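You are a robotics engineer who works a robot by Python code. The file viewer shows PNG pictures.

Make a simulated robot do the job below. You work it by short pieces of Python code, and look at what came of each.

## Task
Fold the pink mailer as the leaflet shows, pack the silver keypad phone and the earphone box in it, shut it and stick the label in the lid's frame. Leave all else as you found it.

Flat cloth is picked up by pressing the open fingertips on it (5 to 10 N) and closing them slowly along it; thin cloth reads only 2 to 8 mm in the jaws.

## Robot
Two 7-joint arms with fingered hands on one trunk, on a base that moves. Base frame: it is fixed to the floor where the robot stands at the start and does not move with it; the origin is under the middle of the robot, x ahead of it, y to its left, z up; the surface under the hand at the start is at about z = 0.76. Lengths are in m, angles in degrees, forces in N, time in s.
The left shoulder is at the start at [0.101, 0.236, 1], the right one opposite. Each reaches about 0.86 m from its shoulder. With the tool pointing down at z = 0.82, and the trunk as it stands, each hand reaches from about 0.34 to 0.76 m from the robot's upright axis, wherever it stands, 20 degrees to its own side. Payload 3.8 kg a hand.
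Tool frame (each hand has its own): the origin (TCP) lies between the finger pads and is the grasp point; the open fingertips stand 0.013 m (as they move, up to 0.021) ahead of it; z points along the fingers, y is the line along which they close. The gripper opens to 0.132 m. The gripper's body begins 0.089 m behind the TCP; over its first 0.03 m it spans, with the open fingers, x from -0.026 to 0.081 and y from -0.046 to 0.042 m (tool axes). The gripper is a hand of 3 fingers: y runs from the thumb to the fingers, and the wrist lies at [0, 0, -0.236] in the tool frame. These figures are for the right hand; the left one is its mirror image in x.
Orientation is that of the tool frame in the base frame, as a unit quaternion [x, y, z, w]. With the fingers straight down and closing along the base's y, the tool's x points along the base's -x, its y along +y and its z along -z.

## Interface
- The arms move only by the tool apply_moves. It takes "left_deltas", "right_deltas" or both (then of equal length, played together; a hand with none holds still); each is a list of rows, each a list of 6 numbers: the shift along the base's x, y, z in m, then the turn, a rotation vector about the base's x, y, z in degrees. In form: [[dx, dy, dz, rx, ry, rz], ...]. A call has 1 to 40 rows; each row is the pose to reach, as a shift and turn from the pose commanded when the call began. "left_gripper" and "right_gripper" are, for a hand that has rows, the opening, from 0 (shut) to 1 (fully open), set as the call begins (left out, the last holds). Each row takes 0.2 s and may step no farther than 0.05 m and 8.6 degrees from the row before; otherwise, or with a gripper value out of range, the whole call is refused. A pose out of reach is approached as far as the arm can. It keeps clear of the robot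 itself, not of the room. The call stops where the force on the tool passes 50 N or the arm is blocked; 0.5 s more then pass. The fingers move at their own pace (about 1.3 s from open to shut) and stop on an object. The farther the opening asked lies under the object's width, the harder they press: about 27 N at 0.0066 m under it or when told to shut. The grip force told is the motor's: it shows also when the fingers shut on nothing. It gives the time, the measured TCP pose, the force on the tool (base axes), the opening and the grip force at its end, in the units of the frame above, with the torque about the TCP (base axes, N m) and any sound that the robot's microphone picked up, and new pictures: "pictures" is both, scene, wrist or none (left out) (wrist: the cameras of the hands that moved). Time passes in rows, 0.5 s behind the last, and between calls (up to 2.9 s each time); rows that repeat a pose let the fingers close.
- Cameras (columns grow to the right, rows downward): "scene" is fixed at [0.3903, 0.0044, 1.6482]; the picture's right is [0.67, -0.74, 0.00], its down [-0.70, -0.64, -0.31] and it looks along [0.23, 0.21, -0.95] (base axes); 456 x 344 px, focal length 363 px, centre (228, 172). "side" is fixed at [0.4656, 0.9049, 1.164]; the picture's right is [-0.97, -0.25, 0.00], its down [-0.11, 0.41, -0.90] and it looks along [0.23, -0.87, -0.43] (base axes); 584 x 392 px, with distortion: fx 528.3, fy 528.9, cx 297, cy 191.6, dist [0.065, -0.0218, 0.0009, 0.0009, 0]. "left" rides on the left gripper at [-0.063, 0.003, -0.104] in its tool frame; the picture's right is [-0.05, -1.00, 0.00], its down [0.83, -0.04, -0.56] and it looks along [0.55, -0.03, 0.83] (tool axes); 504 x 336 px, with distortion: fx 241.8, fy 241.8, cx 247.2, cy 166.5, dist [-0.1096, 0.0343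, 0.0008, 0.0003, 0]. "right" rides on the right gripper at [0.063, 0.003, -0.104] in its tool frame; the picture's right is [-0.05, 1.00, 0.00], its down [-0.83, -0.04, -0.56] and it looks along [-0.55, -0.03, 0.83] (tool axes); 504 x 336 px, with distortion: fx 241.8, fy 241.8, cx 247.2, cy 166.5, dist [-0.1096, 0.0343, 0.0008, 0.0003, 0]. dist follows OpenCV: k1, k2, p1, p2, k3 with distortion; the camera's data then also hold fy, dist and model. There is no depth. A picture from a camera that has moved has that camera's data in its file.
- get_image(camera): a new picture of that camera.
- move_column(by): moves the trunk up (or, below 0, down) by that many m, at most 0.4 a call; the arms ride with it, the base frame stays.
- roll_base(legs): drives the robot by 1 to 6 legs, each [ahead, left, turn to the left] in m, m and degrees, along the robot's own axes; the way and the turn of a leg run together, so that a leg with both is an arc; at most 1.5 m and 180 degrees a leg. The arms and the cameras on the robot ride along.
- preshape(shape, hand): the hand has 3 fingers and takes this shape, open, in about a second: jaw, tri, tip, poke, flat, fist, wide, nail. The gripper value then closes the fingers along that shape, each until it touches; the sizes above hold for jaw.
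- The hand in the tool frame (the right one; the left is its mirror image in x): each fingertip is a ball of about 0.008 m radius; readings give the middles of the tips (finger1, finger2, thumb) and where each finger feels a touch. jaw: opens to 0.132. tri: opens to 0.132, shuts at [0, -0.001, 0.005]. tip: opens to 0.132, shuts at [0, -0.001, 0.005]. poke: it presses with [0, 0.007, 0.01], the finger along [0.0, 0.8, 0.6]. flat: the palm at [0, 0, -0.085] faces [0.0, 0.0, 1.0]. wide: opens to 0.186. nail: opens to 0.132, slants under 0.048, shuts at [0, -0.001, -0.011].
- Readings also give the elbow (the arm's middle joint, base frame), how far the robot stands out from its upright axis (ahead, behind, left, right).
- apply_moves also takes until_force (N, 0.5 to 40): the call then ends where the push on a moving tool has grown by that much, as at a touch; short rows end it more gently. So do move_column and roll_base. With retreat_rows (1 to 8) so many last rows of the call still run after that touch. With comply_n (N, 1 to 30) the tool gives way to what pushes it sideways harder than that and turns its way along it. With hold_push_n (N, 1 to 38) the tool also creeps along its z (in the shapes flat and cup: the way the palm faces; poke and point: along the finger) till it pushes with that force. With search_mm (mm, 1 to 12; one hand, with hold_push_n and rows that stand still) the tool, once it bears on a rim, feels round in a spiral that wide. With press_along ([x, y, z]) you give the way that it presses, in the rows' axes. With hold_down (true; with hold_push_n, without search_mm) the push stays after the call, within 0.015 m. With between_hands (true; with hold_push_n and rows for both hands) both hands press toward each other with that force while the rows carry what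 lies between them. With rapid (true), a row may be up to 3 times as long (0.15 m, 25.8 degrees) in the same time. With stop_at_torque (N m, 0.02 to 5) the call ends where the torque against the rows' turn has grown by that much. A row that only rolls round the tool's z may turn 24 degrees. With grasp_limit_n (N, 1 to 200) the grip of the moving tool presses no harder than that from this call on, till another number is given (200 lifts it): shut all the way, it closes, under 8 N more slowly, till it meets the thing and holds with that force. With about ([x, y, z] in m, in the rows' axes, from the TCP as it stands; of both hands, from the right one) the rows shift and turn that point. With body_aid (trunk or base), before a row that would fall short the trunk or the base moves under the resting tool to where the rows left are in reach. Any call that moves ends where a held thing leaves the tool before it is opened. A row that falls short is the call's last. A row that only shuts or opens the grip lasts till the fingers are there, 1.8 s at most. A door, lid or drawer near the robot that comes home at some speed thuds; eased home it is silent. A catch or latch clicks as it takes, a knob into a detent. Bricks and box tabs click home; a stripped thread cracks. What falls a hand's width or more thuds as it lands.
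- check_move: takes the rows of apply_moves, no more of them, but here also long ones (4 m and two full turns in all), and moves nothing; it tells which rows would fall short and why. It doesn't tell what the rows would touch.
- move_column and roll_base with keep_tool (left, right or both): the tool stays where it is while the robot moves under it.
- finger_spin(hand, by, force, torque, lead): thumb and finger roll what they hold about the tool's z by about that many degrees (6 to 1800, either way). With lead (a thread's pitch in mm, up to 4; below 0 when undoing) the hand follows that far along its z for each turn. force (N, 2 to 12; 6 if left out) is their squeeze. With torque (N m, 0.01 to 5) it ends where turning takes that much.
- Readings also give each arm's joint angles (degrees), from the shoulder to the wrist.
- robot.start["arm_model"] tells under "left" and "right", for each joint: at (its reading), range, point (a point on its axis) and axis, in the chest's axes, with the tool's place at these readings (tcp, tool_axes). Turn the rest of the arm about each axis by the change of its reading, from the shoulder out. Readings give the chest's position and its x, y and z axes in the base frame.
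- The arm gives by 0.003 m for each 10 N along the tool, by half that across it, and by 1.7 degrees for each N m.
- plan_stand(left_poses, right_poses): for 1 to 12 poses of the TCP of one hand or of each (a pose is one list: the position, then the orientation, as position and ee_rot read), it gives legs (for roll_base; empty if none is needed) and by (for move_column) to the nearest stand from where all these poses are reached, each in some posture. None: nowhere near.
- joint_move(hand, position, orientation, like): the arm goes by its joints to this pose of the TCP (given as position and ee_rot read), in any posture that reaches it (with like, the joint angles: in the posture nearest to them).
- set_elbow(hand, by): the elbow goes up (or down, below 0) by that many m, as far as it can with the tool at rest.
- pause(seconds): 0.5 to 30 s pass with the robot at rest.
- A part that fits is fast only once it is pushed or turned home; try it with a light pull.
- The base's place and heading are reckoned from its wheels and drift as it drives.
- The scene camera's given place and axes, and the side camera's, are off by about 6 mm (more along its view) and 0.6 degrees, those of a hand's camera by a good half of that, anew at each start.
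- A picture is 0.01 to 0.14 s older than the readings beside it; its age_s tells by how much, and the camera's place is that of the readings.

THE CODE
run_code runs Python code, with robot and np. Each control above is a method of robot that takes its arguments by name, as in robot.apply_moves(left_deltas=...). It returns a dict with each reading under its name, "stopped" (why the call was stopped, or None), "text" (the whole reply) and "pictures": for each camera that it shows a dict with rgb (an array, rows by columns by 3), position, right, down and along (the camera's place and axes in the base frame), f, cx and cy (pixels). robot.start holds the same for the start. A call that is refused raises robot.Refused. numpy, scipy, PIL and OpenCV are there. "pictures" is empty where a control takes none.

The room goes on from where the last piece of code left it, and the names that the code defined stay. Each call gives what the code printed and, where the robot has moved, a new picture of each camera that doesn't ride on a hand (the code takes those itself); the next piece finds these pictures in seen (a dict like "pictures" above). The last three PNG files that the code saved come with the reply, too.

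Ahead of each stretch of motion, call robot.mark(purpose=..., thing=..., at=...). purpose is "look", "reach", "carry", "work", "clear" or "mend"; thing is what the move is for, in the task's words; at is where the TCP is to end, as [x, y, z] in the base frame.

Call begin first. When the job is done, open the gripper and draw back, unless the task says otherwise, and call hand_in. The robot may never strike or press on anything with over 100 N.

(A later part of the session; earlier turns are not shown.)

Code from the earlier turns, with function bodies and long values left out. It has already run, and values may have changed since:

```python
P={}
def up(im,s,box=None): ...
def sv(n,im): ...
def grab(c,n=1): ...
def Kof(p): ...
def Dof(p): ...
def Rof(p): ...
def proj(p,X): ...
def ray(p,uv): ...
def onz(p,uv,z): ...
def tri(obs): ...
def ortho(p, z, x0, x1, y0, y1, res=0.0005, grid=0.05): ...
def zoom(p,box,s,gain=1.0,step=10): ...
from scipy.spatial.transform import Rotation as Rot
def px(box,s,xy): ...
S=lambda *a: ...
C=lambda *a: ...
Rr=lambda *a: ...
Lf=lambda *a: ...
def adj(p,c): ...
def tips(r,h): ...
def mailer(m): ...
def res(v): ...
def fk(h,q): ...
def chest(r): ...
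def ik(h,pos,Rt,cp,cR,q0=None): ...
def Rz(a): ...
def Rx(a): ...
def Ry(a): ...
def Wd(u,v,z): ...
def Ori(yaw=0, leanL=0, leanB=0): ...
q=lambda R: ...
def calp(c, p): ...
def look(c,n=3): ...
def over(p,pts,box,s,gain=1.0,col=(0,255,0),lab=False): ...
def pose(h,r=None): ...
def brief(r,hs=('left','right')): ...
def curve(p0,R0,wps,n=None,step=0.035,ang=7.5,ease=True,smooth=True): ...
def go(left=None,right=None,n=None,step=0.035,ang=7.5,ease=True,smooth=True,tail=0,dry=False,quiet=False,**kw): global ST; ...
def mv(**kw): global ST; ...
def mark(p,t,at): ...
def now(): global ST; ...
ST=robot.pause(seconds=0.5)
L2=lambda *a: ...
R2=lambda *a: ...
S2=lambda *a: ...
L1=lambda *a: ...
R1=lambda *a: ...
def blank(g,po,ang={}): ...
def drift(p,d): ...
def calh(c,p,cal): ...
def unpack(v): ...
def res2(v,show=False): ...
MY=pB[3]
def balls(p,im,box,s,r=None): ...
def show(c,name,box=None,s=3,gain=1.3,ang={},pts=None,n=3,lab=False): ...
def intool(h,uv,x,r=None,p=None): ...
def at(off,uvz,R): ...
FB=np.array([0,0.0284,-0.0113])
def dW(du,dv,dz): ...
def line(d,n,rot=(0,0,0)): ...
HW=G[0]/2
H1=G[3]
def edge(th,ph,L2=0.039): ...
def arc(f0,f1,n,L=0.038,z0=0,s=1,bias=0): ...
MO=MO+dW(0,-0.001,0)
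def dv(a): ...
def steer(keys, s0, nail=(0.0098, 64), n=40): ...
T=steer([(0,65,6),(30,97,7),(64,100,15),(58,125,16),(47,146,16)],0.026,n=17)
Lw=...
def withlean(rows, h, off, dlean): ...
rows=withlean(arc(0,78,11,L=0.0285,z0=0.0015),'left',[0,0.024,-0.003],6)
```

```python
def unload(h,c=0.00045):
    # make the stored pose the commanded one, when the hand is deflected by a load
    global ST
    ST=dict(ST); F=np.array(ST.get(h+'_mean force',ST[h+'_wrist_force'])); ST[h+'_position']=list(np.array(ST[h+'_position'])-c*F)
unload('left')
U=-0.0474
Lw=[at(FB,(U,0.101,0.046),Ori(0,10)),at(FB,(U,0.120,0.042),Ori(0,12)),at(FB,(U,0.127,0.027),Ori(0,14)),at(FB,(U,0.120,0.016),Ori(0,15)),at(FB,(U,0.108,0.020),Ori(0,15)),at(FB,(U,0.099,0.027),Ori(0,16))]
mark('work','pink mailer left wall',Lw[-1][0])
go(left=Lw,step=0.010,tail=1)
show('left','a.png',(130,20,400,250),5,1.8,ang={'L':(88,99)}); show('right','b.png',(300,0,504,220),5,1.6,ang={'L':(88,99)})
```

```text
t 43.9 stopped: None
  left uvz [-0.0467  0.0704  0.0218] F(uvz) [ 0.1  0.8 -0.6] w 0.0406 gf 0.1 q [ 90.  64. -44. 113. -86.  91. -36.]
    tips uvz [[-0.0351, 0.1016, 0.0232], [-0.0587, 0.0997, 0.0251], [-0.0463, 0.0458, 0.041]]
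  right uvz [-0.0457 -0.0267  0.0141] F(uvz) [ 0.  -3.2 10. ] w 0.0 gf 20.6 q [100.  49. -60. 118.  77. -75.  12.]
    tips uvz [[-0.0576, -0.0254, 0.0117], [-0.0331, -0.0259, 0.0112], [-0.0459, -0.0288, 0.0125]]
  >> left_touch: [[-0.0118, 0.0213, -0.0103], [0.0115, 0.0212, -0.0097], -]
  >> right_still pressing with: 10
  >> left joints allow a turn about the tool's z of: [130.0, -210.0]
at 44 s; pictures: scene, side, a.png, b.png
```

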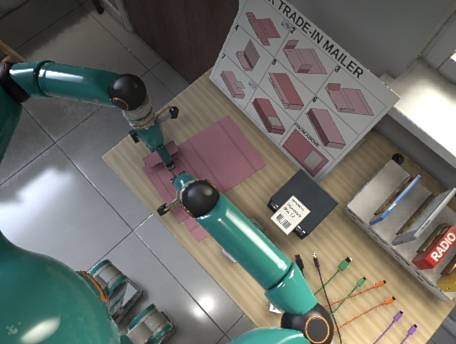

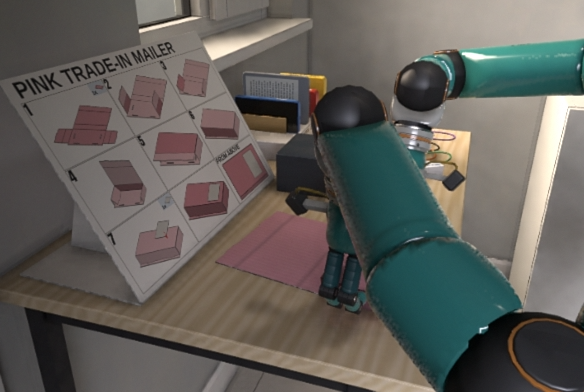

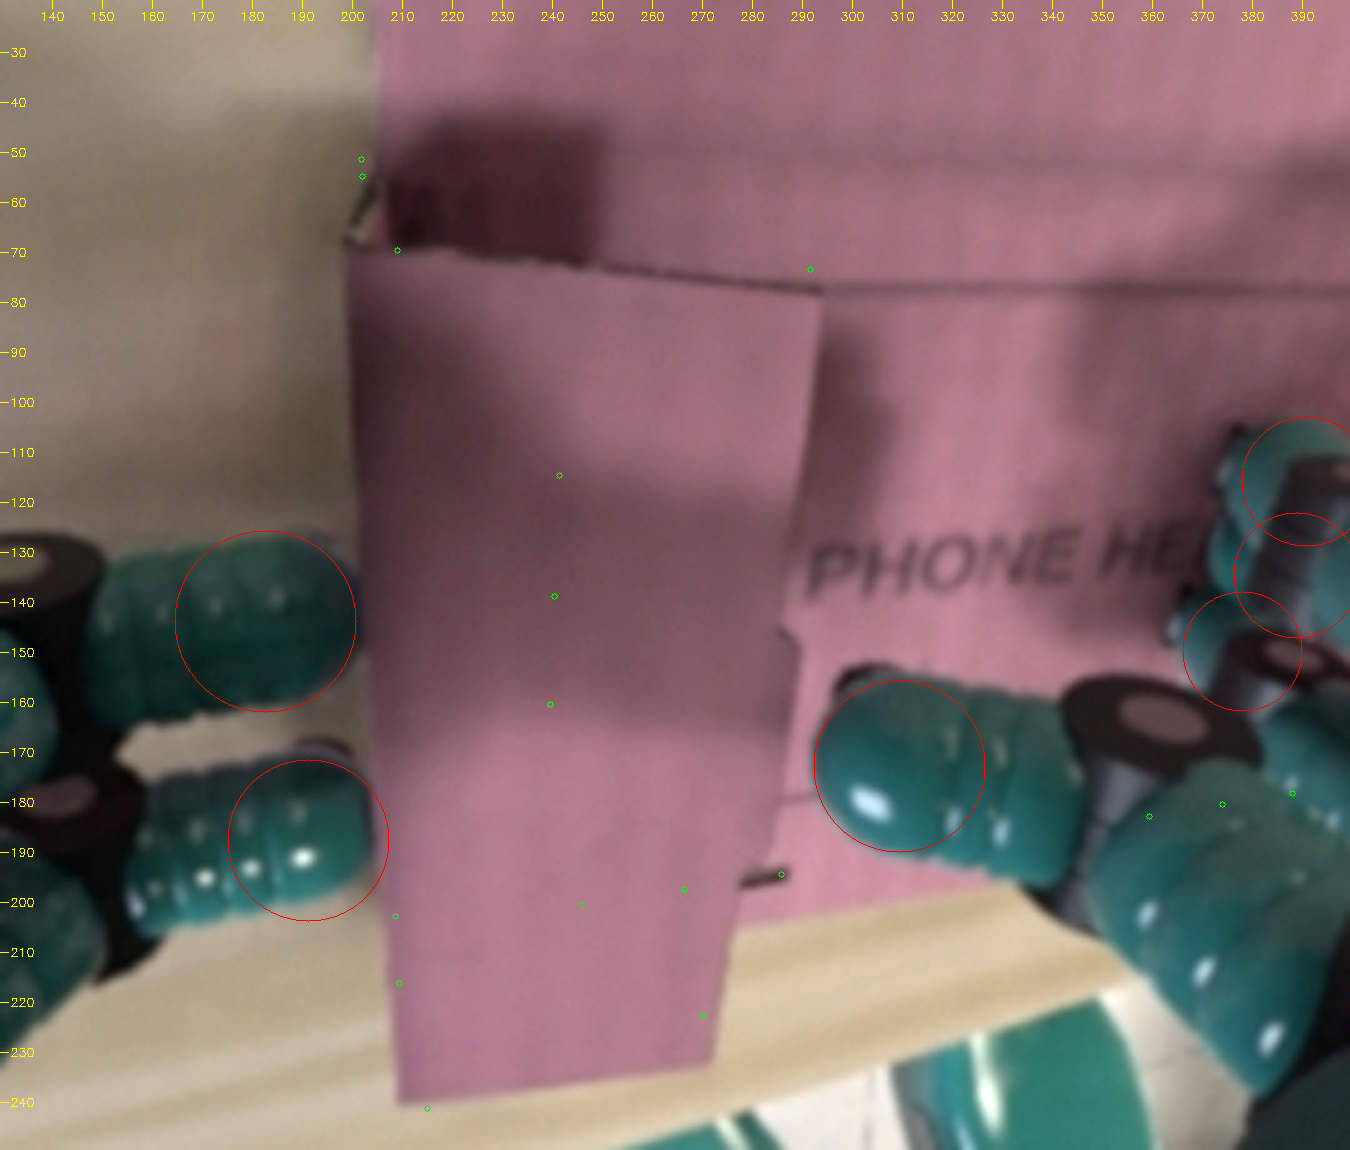

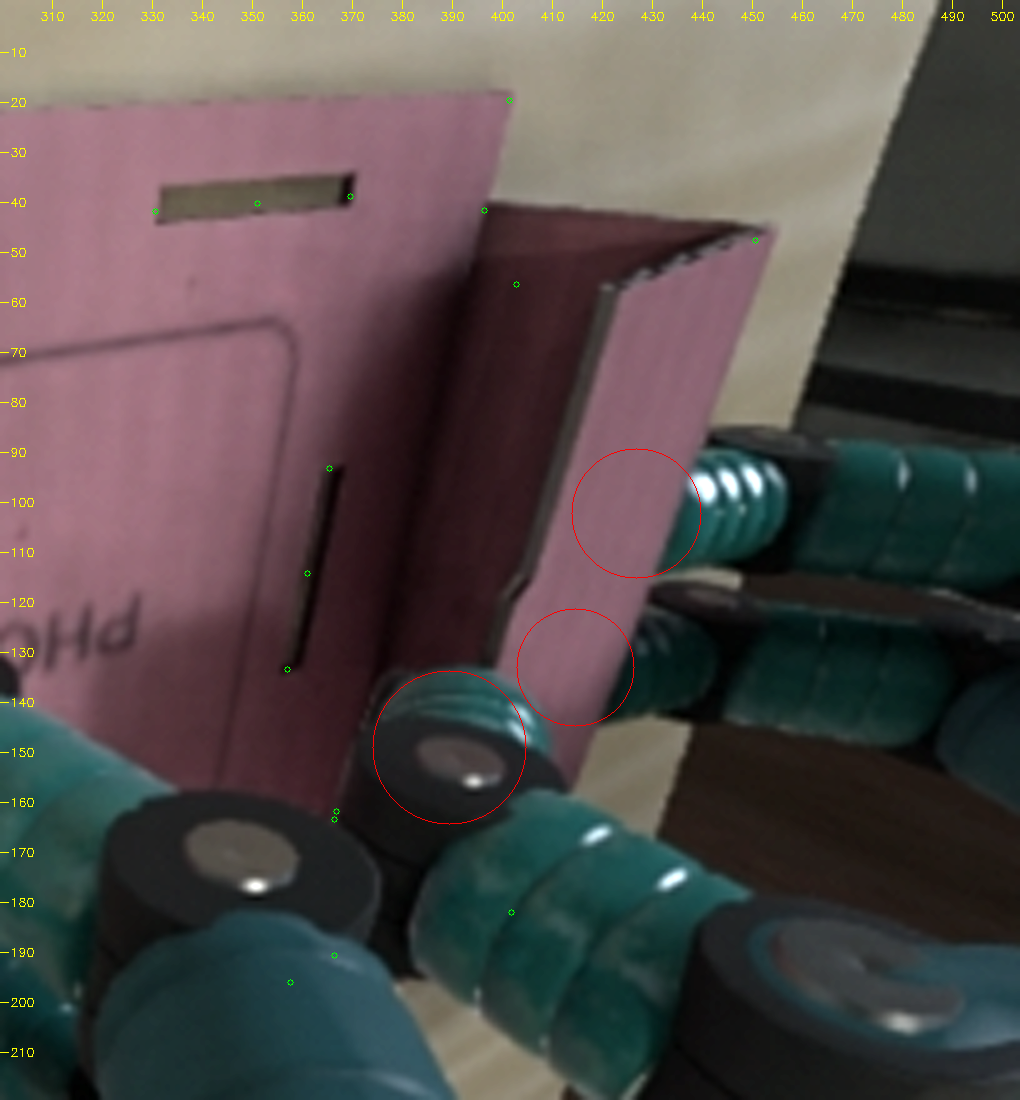

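```python
Lw=[at(FB,(U,0.0945,0.029),Ori(0,16))]
mark('work','pink mailer left inner flap',Wd(U,0.080,0.013))
go(left=Lw,n=3,quiet=True)
FB2=np.array([0,0.0174,-0.0113])
Lw=[at(FB2,(U,0.094,0.027),Ori(0,13)),at(FB2,(U,0.094,0.0225),Ori(0,4))]
go(left=Lw,n=6,left_gripper=0.018/0.132,grasp_limit_n=8,tail=1)
show('left','a.png',(130,20,400,250),5,1.8,ang={'L':(100,120)}); show('right','b.png',(300,0,504,220),5,1.6,ang={'L':(100,120)})
```

```text
t 46.9 stopped: None
  left uvz [-0.0471  0.0751  0.0117] F(uvz) [ 0.5 -0.6  0.3] w 0.02 gf 8.0 q [ 95.  60. -51. 114. -93.  98. -30.]
    tips uvz [[-0.0348, 0.0916, 0.0228], [-0.0586, 0.093, 0.0233], [-0.0469, 0.0588, 0.0273]]
  right uvz [-0.0457 -0.0267  0.0141] F(uvz) [-0.5 -2.7 10. ] w 0.0 gf 20.1 q [100.  49. -60. 118.  77. -75.  12.]
    tips uvz [[-0.0576, -0.0254, 0.0117], [-0.0331, -0.0259, 0.0112], [-0.0459, -0.0288, 0.0125]]
  >> left_touch: [[-0.012, 0.0093, -0.0117], [0.0125, 0.0084, -0.0108], [-0.0018, -0.0106, -0.0063]]
  >> right_still pressing with: 10
  >> left joints allow a turn about the tool's z of: [140.0, -200.0]
at 48 s; pictures: scene, side, a.png, b.png
```

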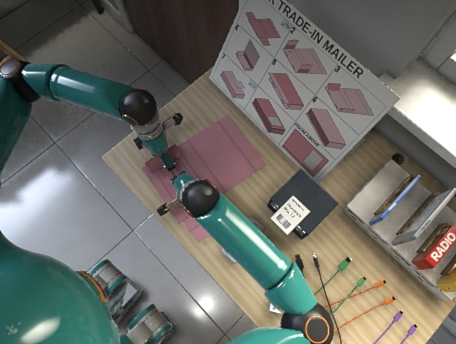

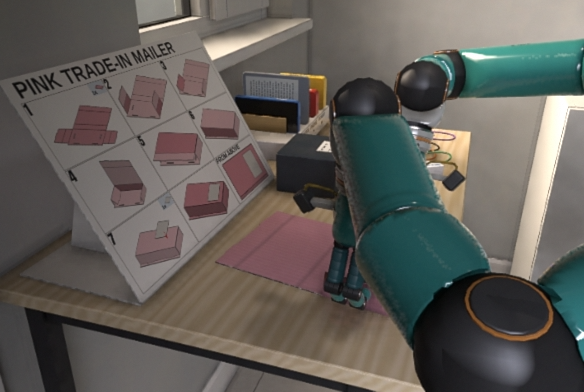

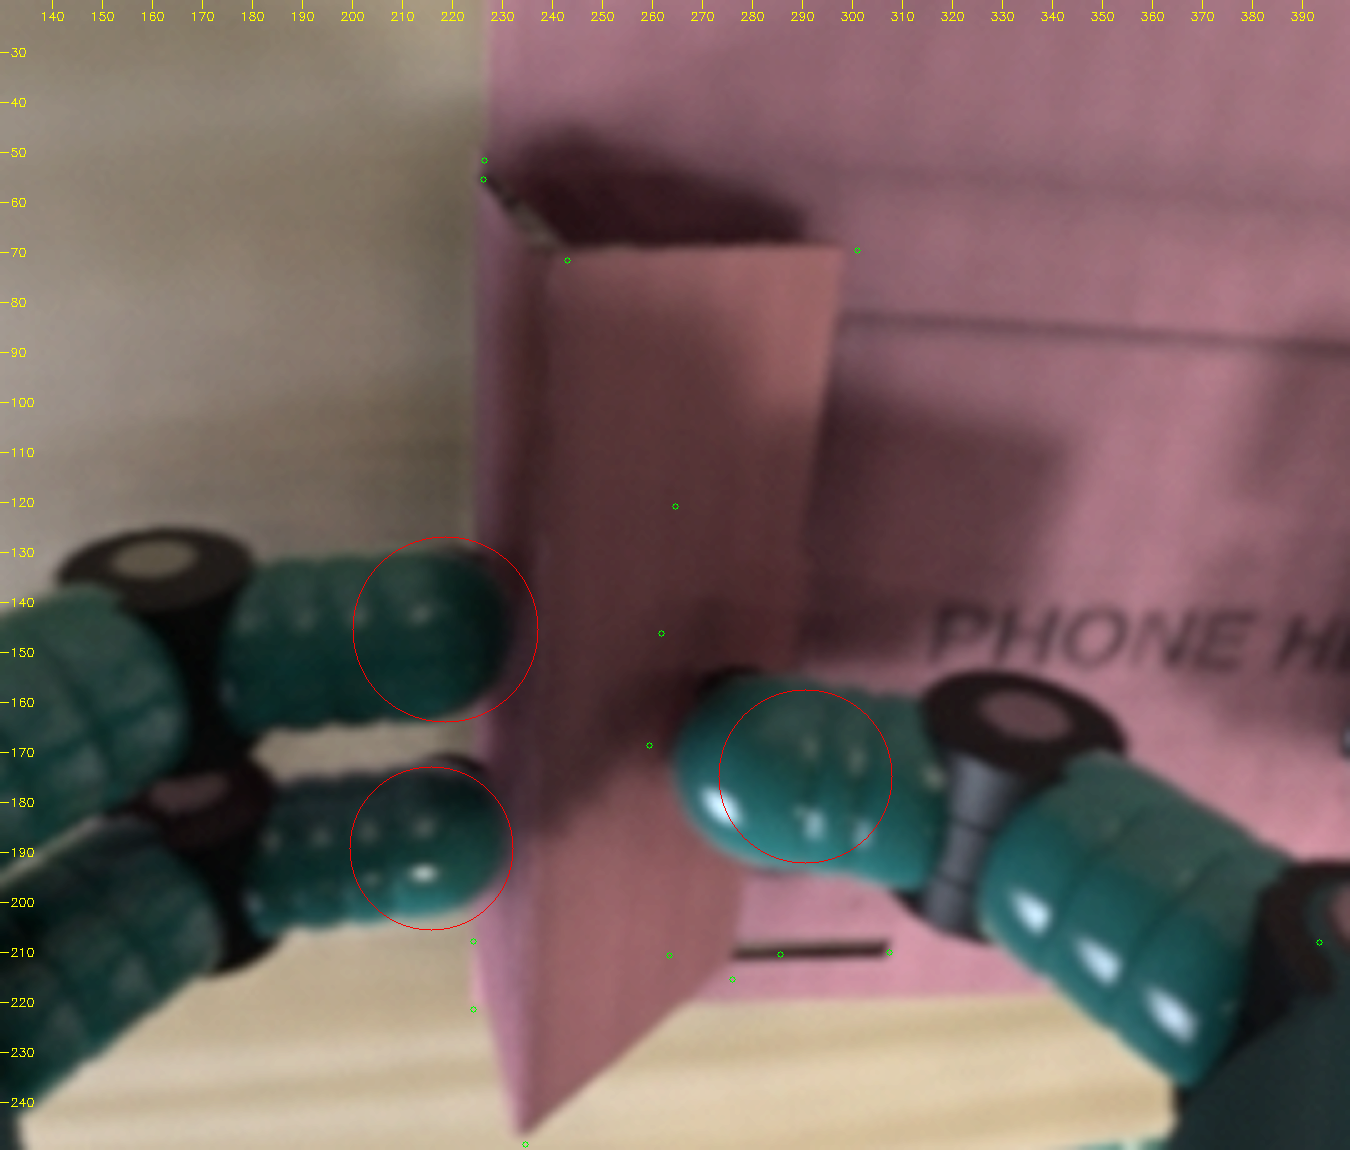

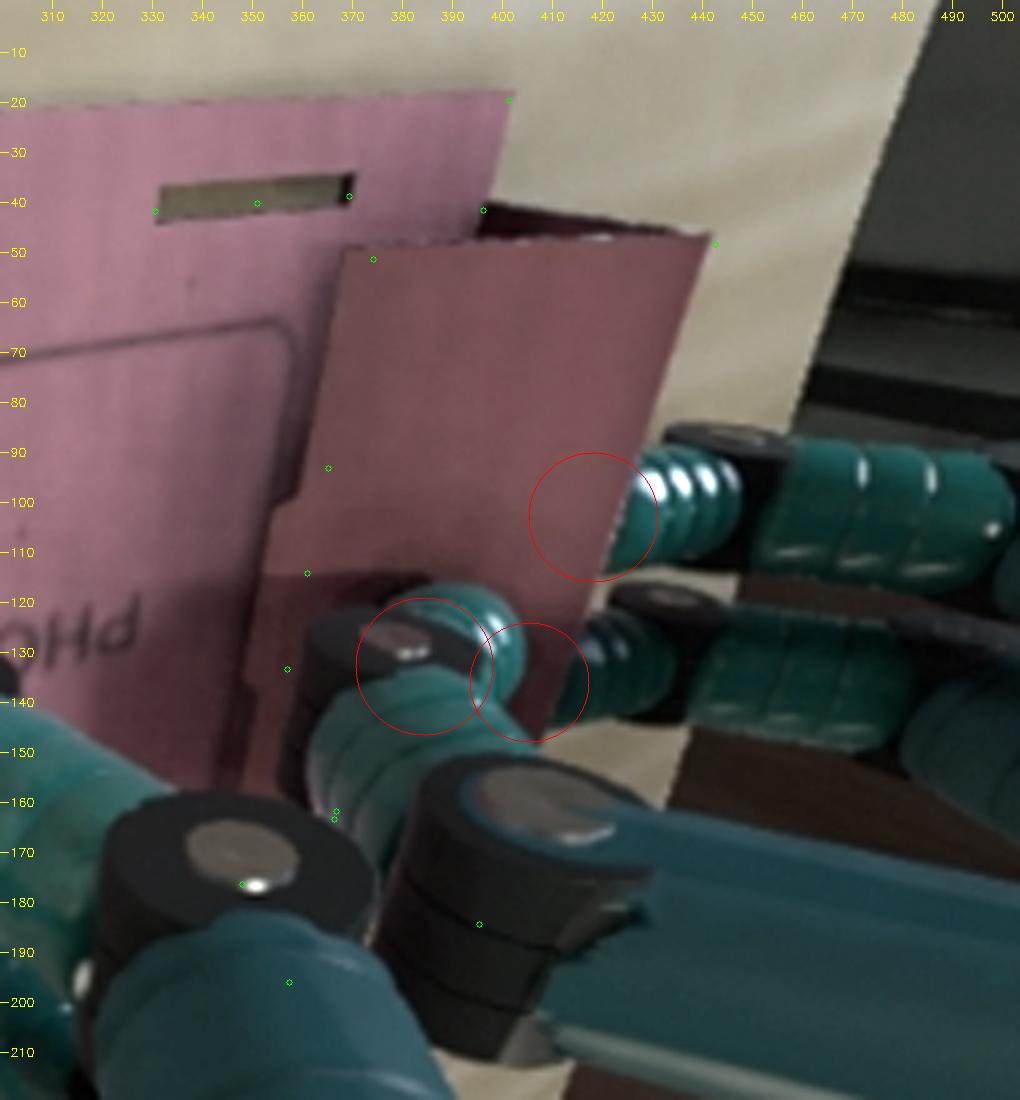

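```python
rows=[[float(x) for x in dW(0,v,z)]+[0,0,0] for v,z in [(0.001,0),(0.002,0),(0.003,-0.0005),(0.004,-0.001),(0.005,-0.001),(0.006,-0.001),(0.007,-0.001),(0.008,-0.001),(0.009,-0.001),(0.009,-0.001),(0.009,-0.001)]]
mark('work','pink mailer left inner flap',pose('left')[0]+rows[-1][:3])
mv(left_deltas=rows,left_gripper=0.0,grasp_limit_n=6)
show('left','a.png',(130,20,400,250),5,1.8,ang={'L':(90,146)}); show('right','b.png',(300,0,504,220),5,1.6,ang={'L':(90,146)})
```

```text
t 49.8 stopped: None
  left uvz [-0.048   0.0832  0.0121] F(uvz) [-1.1 -1.7  3.2] w 0.0093 gf 6.3 q [ 94.  62. -50. 114. -93.  98. -31.]
    tips uvz [[-0.036, 0.0949, 0.0234], [-0.0603, 0.0941, 0.0231], [-0.0477, 0.0715, 0.026]]
  right uvz [-0.0457 -0.0267  0.0141] F(uvz) [ 0.8 -1.9  9.3] w 0.0 gf 20.0 q [100.  49. -60. 118.  77. -75.  12.]
    tips uvz [[-0.0576, -0.0254, 0.0117], [-0.0331, -0.0259, 0.0112], [-0.0459, -0.0288, 0.0125]]
  >> left_mean force: [-0.74, -1.7, 3.04]
  >> left_touch: [[-0.0122, 0.0047, -0.0111], [0.0124, 0.0047, -0.0108], [-0.0012, -0.0077, -0.0037]]
  >> right_mean force: [-0.68, -2.29, 10.01]
  >> right_still pressing with: 10
  >> left joints allow a turn about the tool's z of: [140.0, -200.0]
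  >> heard: click
at 50 s; pictures: scene, side, a.png, b.png
```

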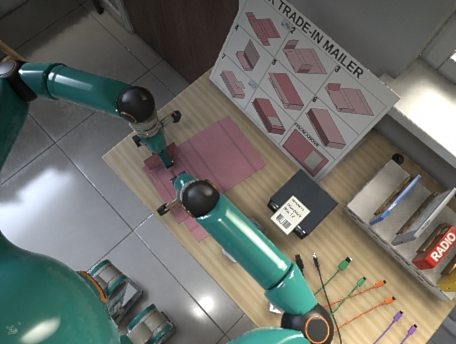

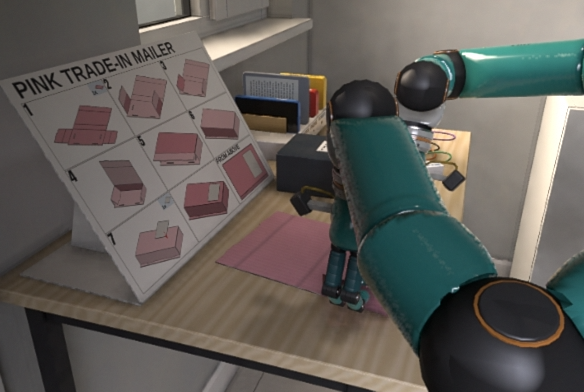

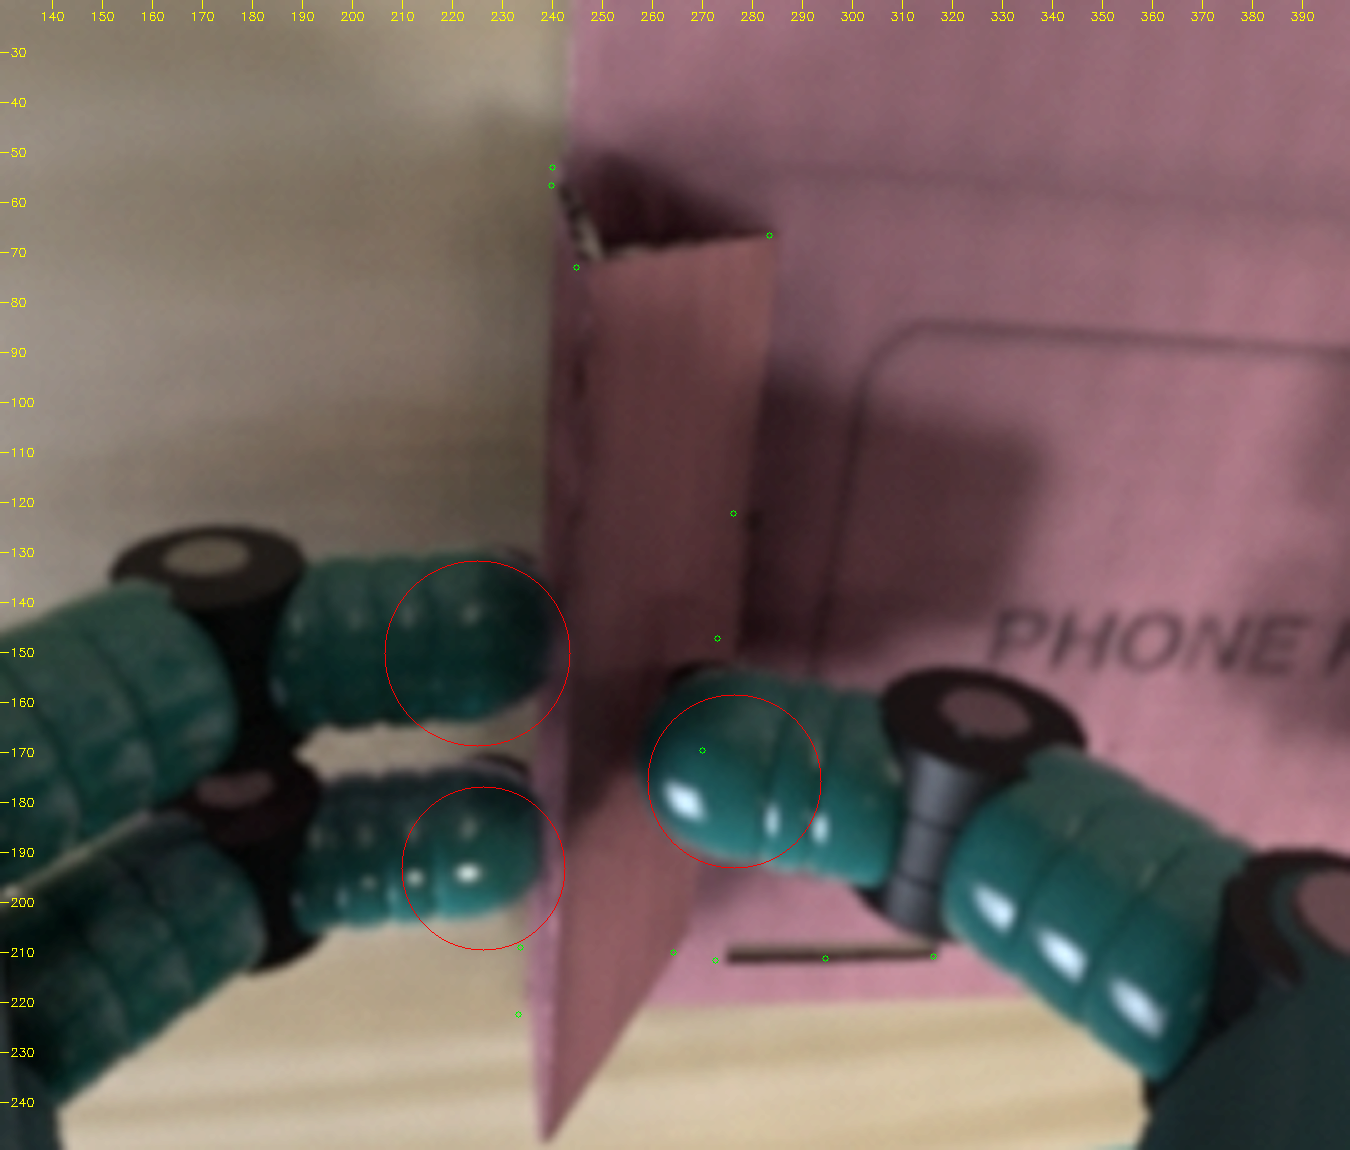

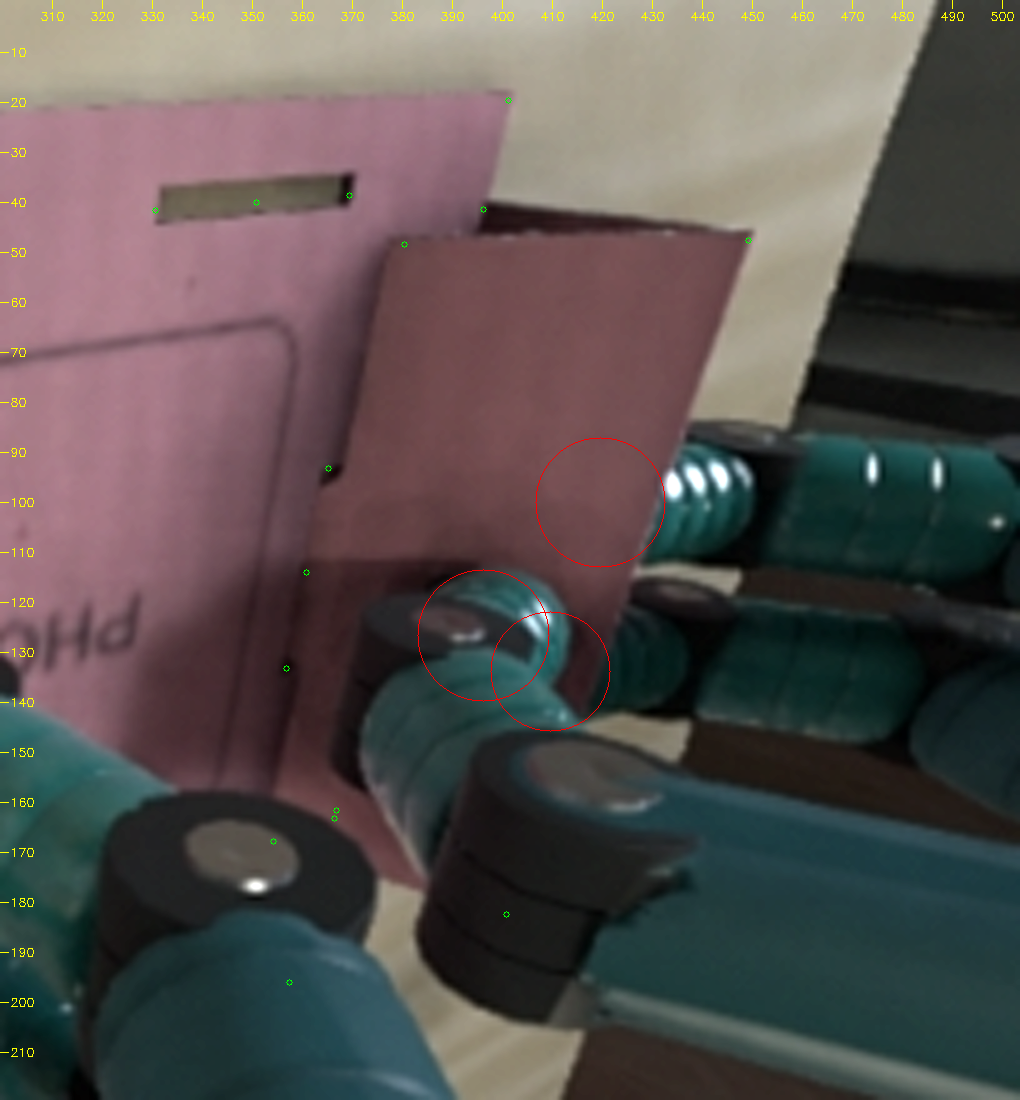

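```python
unload('left'); unload('right',0.0003)
pL,RL=pose('left')
Lw=[(pL+[0,0,0.012],RL),(Wd(U,0.080,0.048),Ori(12,6)),(Wd(-0.05,0.050,0.055),Ori(80,13)),(Wd(-0.05,0.042,0.030),Ori(90,15))]
Rw=[(Wd(-0.048,-0.035,0.035),Ori(0,-24)),(Wd(-0.070,-0.125,0.060),Ori(0,-4))]
go(left=Lw,right=Rw,dry=True,step=0.02)
mark('reach','pink mailer right flap',Rw[-1][0])
go(left=Lw,right=Rw,left_gripper=0.03/0.132,step=0.02,quiet=True)
ST=robot.preshape(shape='nail',hand='right'); brief(ST)
show('left','a.png',None,3,1.4,ang={'L':(90,146)}); show('right','b.png',None,3,1.3,ang={'L':(90,146)})
```

```text
16 every row is in reach
left fingertips at the last pose, as now bent (base frame): [[0.518, 0.339, 0.8], [0.513, 0.317, 0.806], [0.539, 0.323, 0.804]]
right fingertips at the last pose, as now bent (base frame): [[0.456, 0.167, 0.815], [0.479, 0.162, 0.815], [0.467, 0.161, 0.817]]
t 54.4 stopped: None
  left uvz [-0.0482  0.0434  0.0302] F(uvz) [-0.4 -0.6 -0.1] w 0.0272 gf 0.1 q [ 94.  62. -48. 114. -86.  91.  59.]
    tips uvz [[-0.0716, 0.059, 0.0374], [-0.0709, 0.0352, 0.0439], [-0.0241, 0.0464, 0.0414]]
  right uvz [-0.0701 -0.1244  0.0571] F(uvz) [-0.9 -0.9 -0.3] w 0.131 gf 0.1 q [111.  54. -60. 124.  94. -96.  18.]
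    tips uvz [[-0.0814, -0.0548, 0.055], [-0.0575, -0.055, 0.0552], [-0.0707, -0.1939, 0.0463]]
at 54 s; pictures: scene, side, a.png, b.png
```

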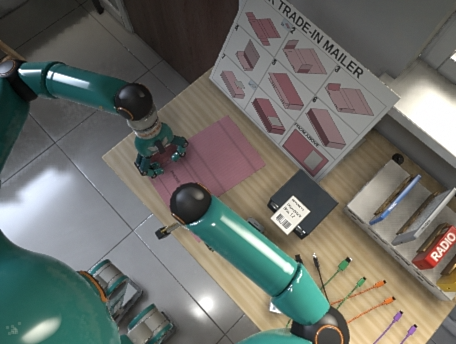

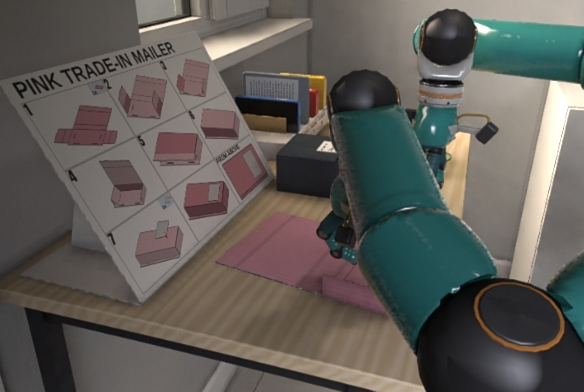

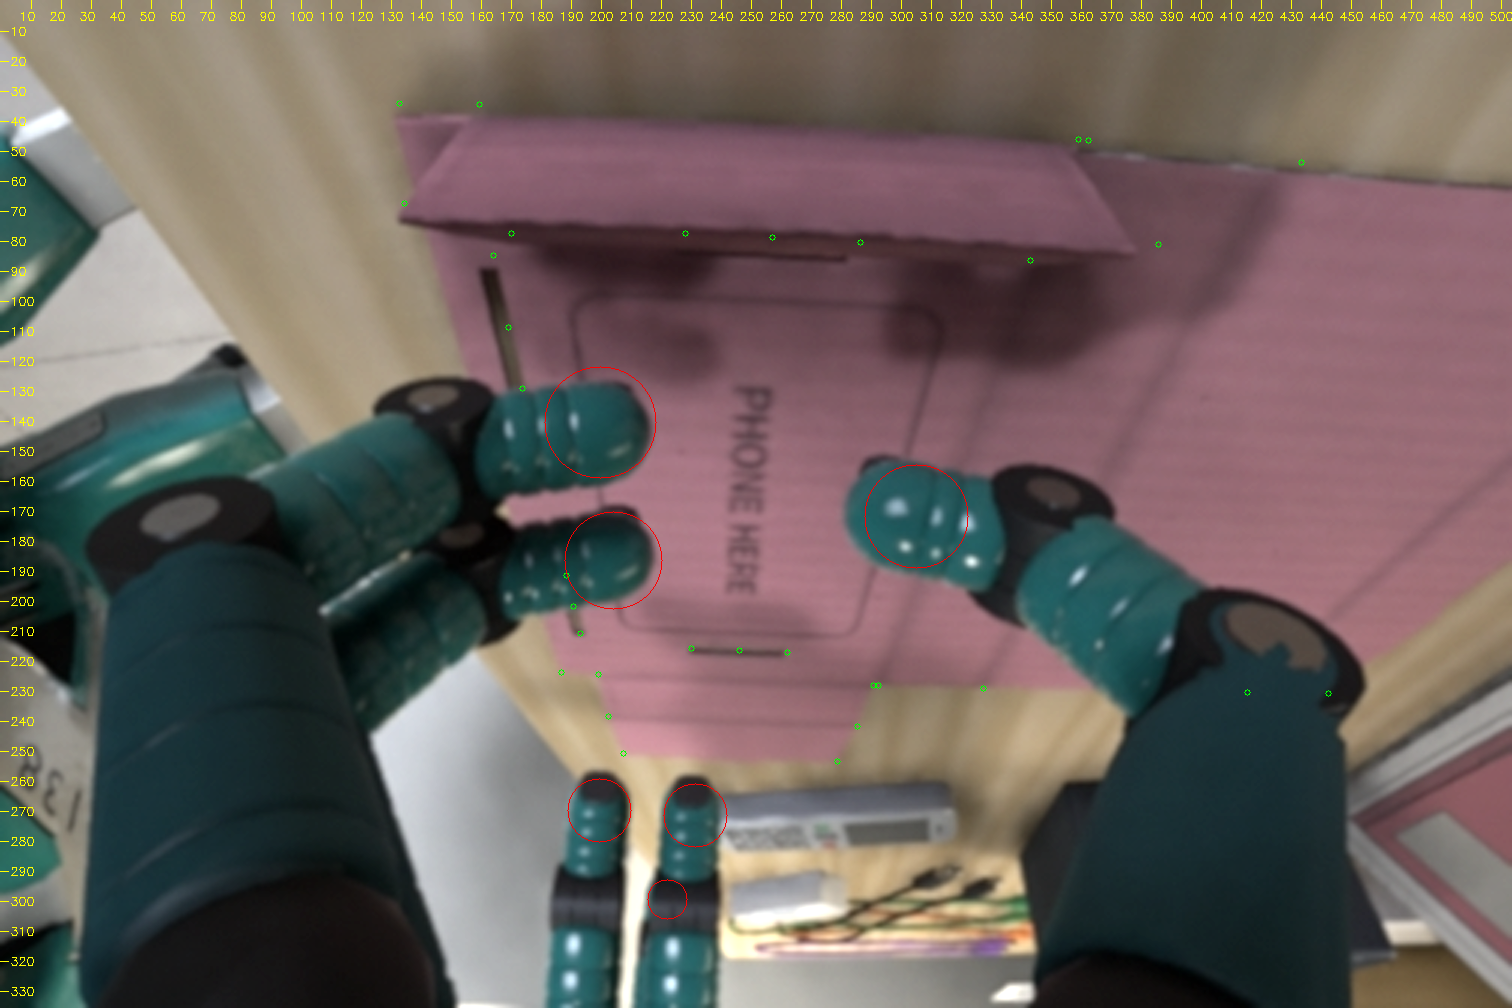

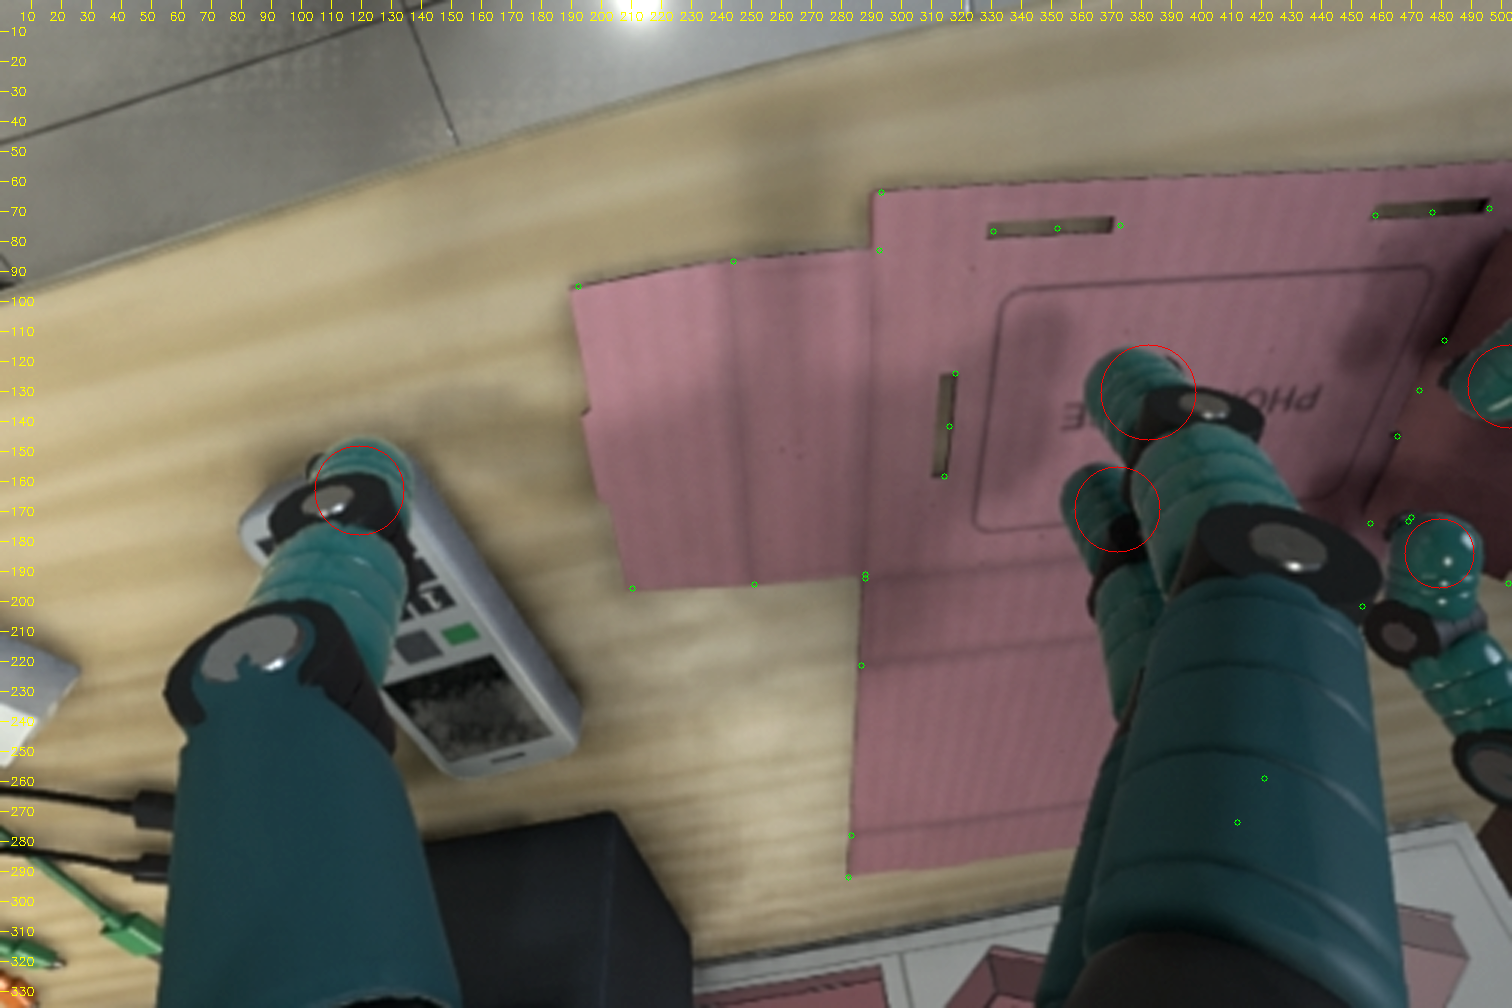

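```python
def uvz(X): return (np.atleast_2d(X)-MO)@Rz(np.degrees(MY))
MO=MO+dW(0,-0.001,0)
print('phone side',uvz(onz(P['right'],[R2(422,482),R2(582,715)],0.7615)))
TB=np.array([0,-0.0289,-0.0117])
Lw=[at([-0.012,0.0235,-0.0113],(-0.072,0.052,0.012),Ori(90,14))]
Rw=[at(TB,(-0.075,-0.1665,0.030),Ori(0,-2.5))]
mark('reach','pink mailer right flap',Rw[-1][0])
go(left=Lw,right=Rw,right_gripper=0.04/0.132,grasp_limit_n=20,n=7,quiet=True)
mark('work','pink mailer',Lw[-1][0]-[0,0,0.003])
mv(left_deltas=[[0]*6]*5,hold_push_n=11,press_along=[0,0,-1],hold_down=True)
show('right','b.png',None,3,1.3,ang={'L':(90,146)})
```

```text
phone side [[-0.0452 -0.2027  0.0003]
 [ 0.0462 -0.1785  0.0003]]
t 57.6 stopped: None
  left uvz [-0.0507  0.0351  0.0004] F(uvz) [-2.4 -0.7 11.4] w 0.0298 gf 0.1 q [ 93.  60. -51. 114. -91.  90.  60.]
    tips uvz [[-0.0719, 0.0498, 0.0109], [-0.0731, 0.0263, 0.014], [-0.0265, 0.0382, 0.0116]]
  right uvz [-0.0763 -0.1386  0.0195] F(uvz) [ 0.6  0.5 -1.2] w 0.0403 gf 0.0 q [108.  55. -64. 126.  90. -94.  18.]
    tips uvz [[-0.0882, -0.1106, 0.0318], [-0.0648, -0.1108, 0.0318], [-0.0762, -0.1673, 0.0304]]
  >> left_mean force: [-1.69, -0.18, 7.89]
  >> left_still pressing with: 11
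  >> left_touch: [[-0.0151, 0.0168, -0.0046], -, -]
  >> right_mean force: [0.14, 0.22, 0.0]
  >> left joints allow a turn about the tool's z of: [230.0, -110.0]
at 58 s; pictures: scene, side, b.png
```

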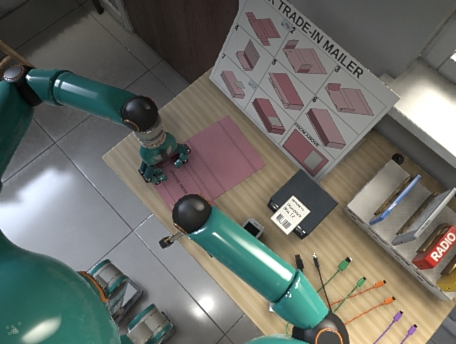

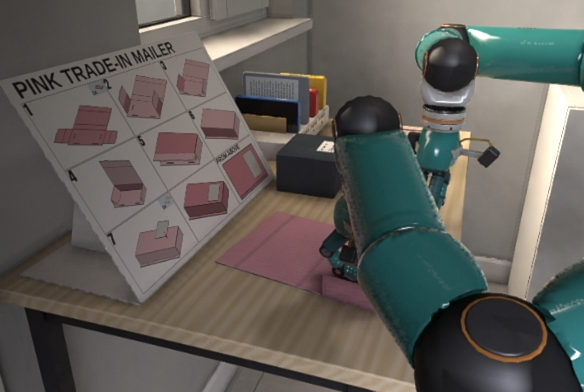

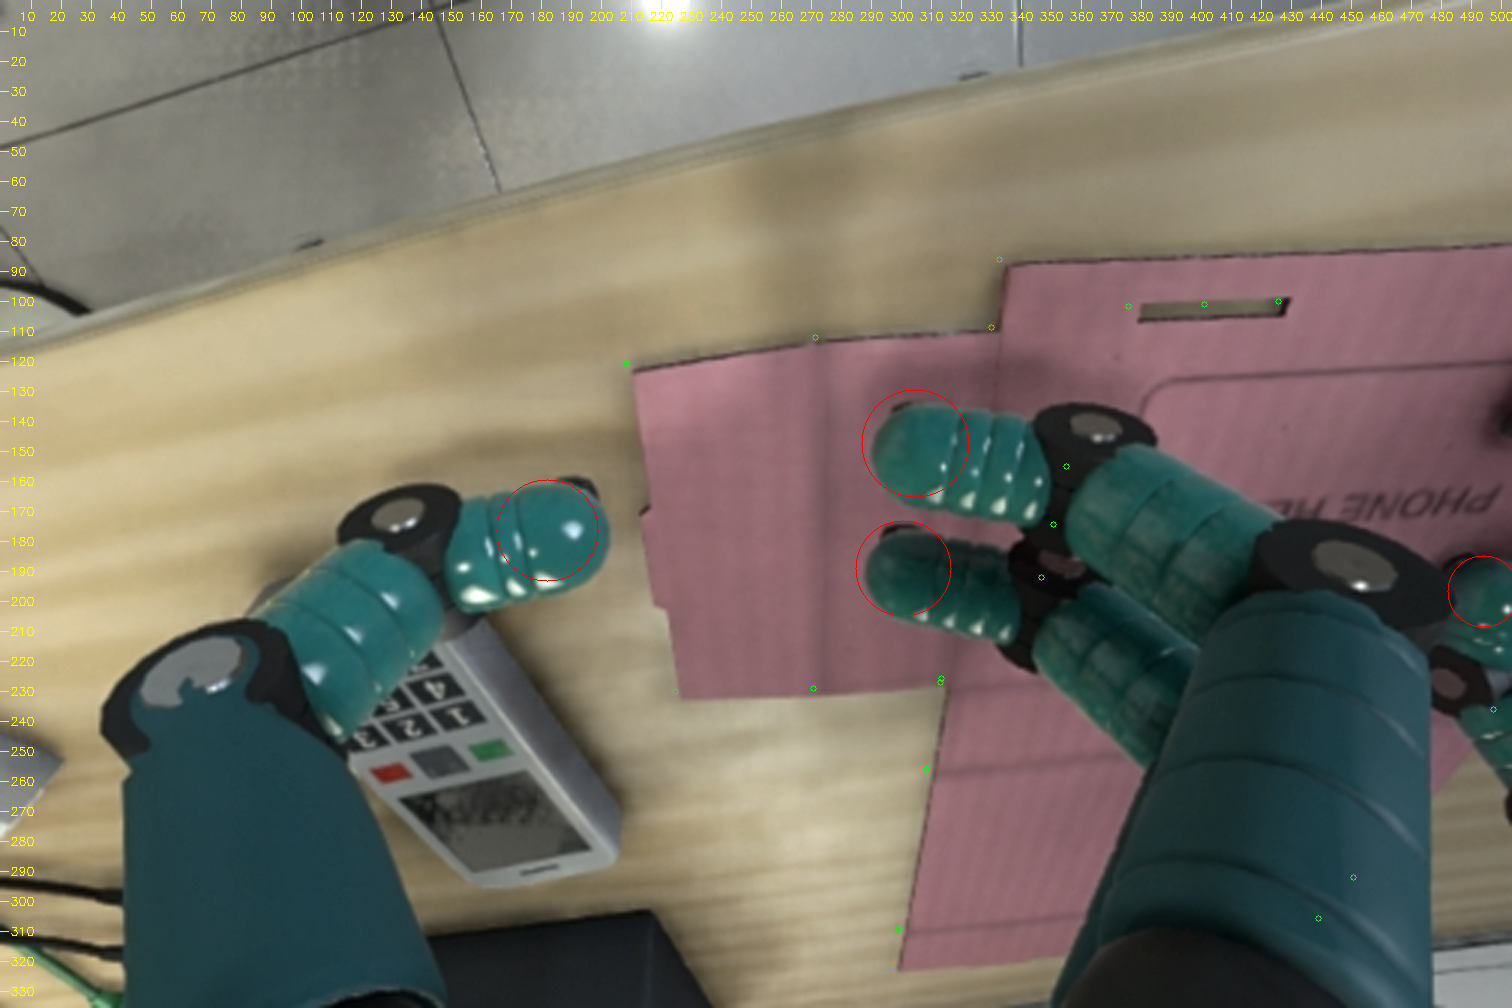

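```python
Rw=[at(TB,(-0.076,-0.165,0.0095),Ori(0,-3.5))]
mark('reach','pink mailer right flap',Rw[-1][0])
go(right=Rw,n=4,quiet=True)
mark('work','pink mailer right flap',Rw[-1][0]+dW(0,0.009,-0.002))
mv(right_deltas=[[0]*6]*2+line(dW(0,0.0105,0),5),hold_push_n=3,press_along=[0,0,-1])
show('right','b.png',(100,60,400,280),5,1.4,ang={'L':(90,146)})
```

```text
t 60.6 stopped: None
  left uvz [-0.0485  0.0372  0.0015] F(uvz) [ 0.5  1.7 12.1] w 0.0295 gf 0.0 q [ 93.  60. -50. 114. -90.  90.  60.]
    tips uvz [[-0.0715, 0.0517, 0.0093], [-0.071, 0.0283, 0.015], [-0.0244, 0.0404, 0.0128]]
  right uvz [-0.0739 -0.1279 -0.0024] F(uvz) [ 0.2 -9.6  6.9] w 0.0449 gf 0.0 q [106.  53. -66. 125.  86. -92.  18.]
    tips uvz [[-0.0859, -0.1, 0.0101], [-0.0625, -0.1002, 0.0103], [-0.074, -0.1615, 0.0066]]
  >> left_still pressing with: 11
  >> left_touch: [[-0.0161, 0.0204, -0.0032], -, -]
  >> right_touch: [-, -, [0.0013, -0.0294, -0.0034]]
  >> right joints allow a turn about the tool's z of: [150.0, -190.0]
at 61 s; pictures: scene, side, b.png
```

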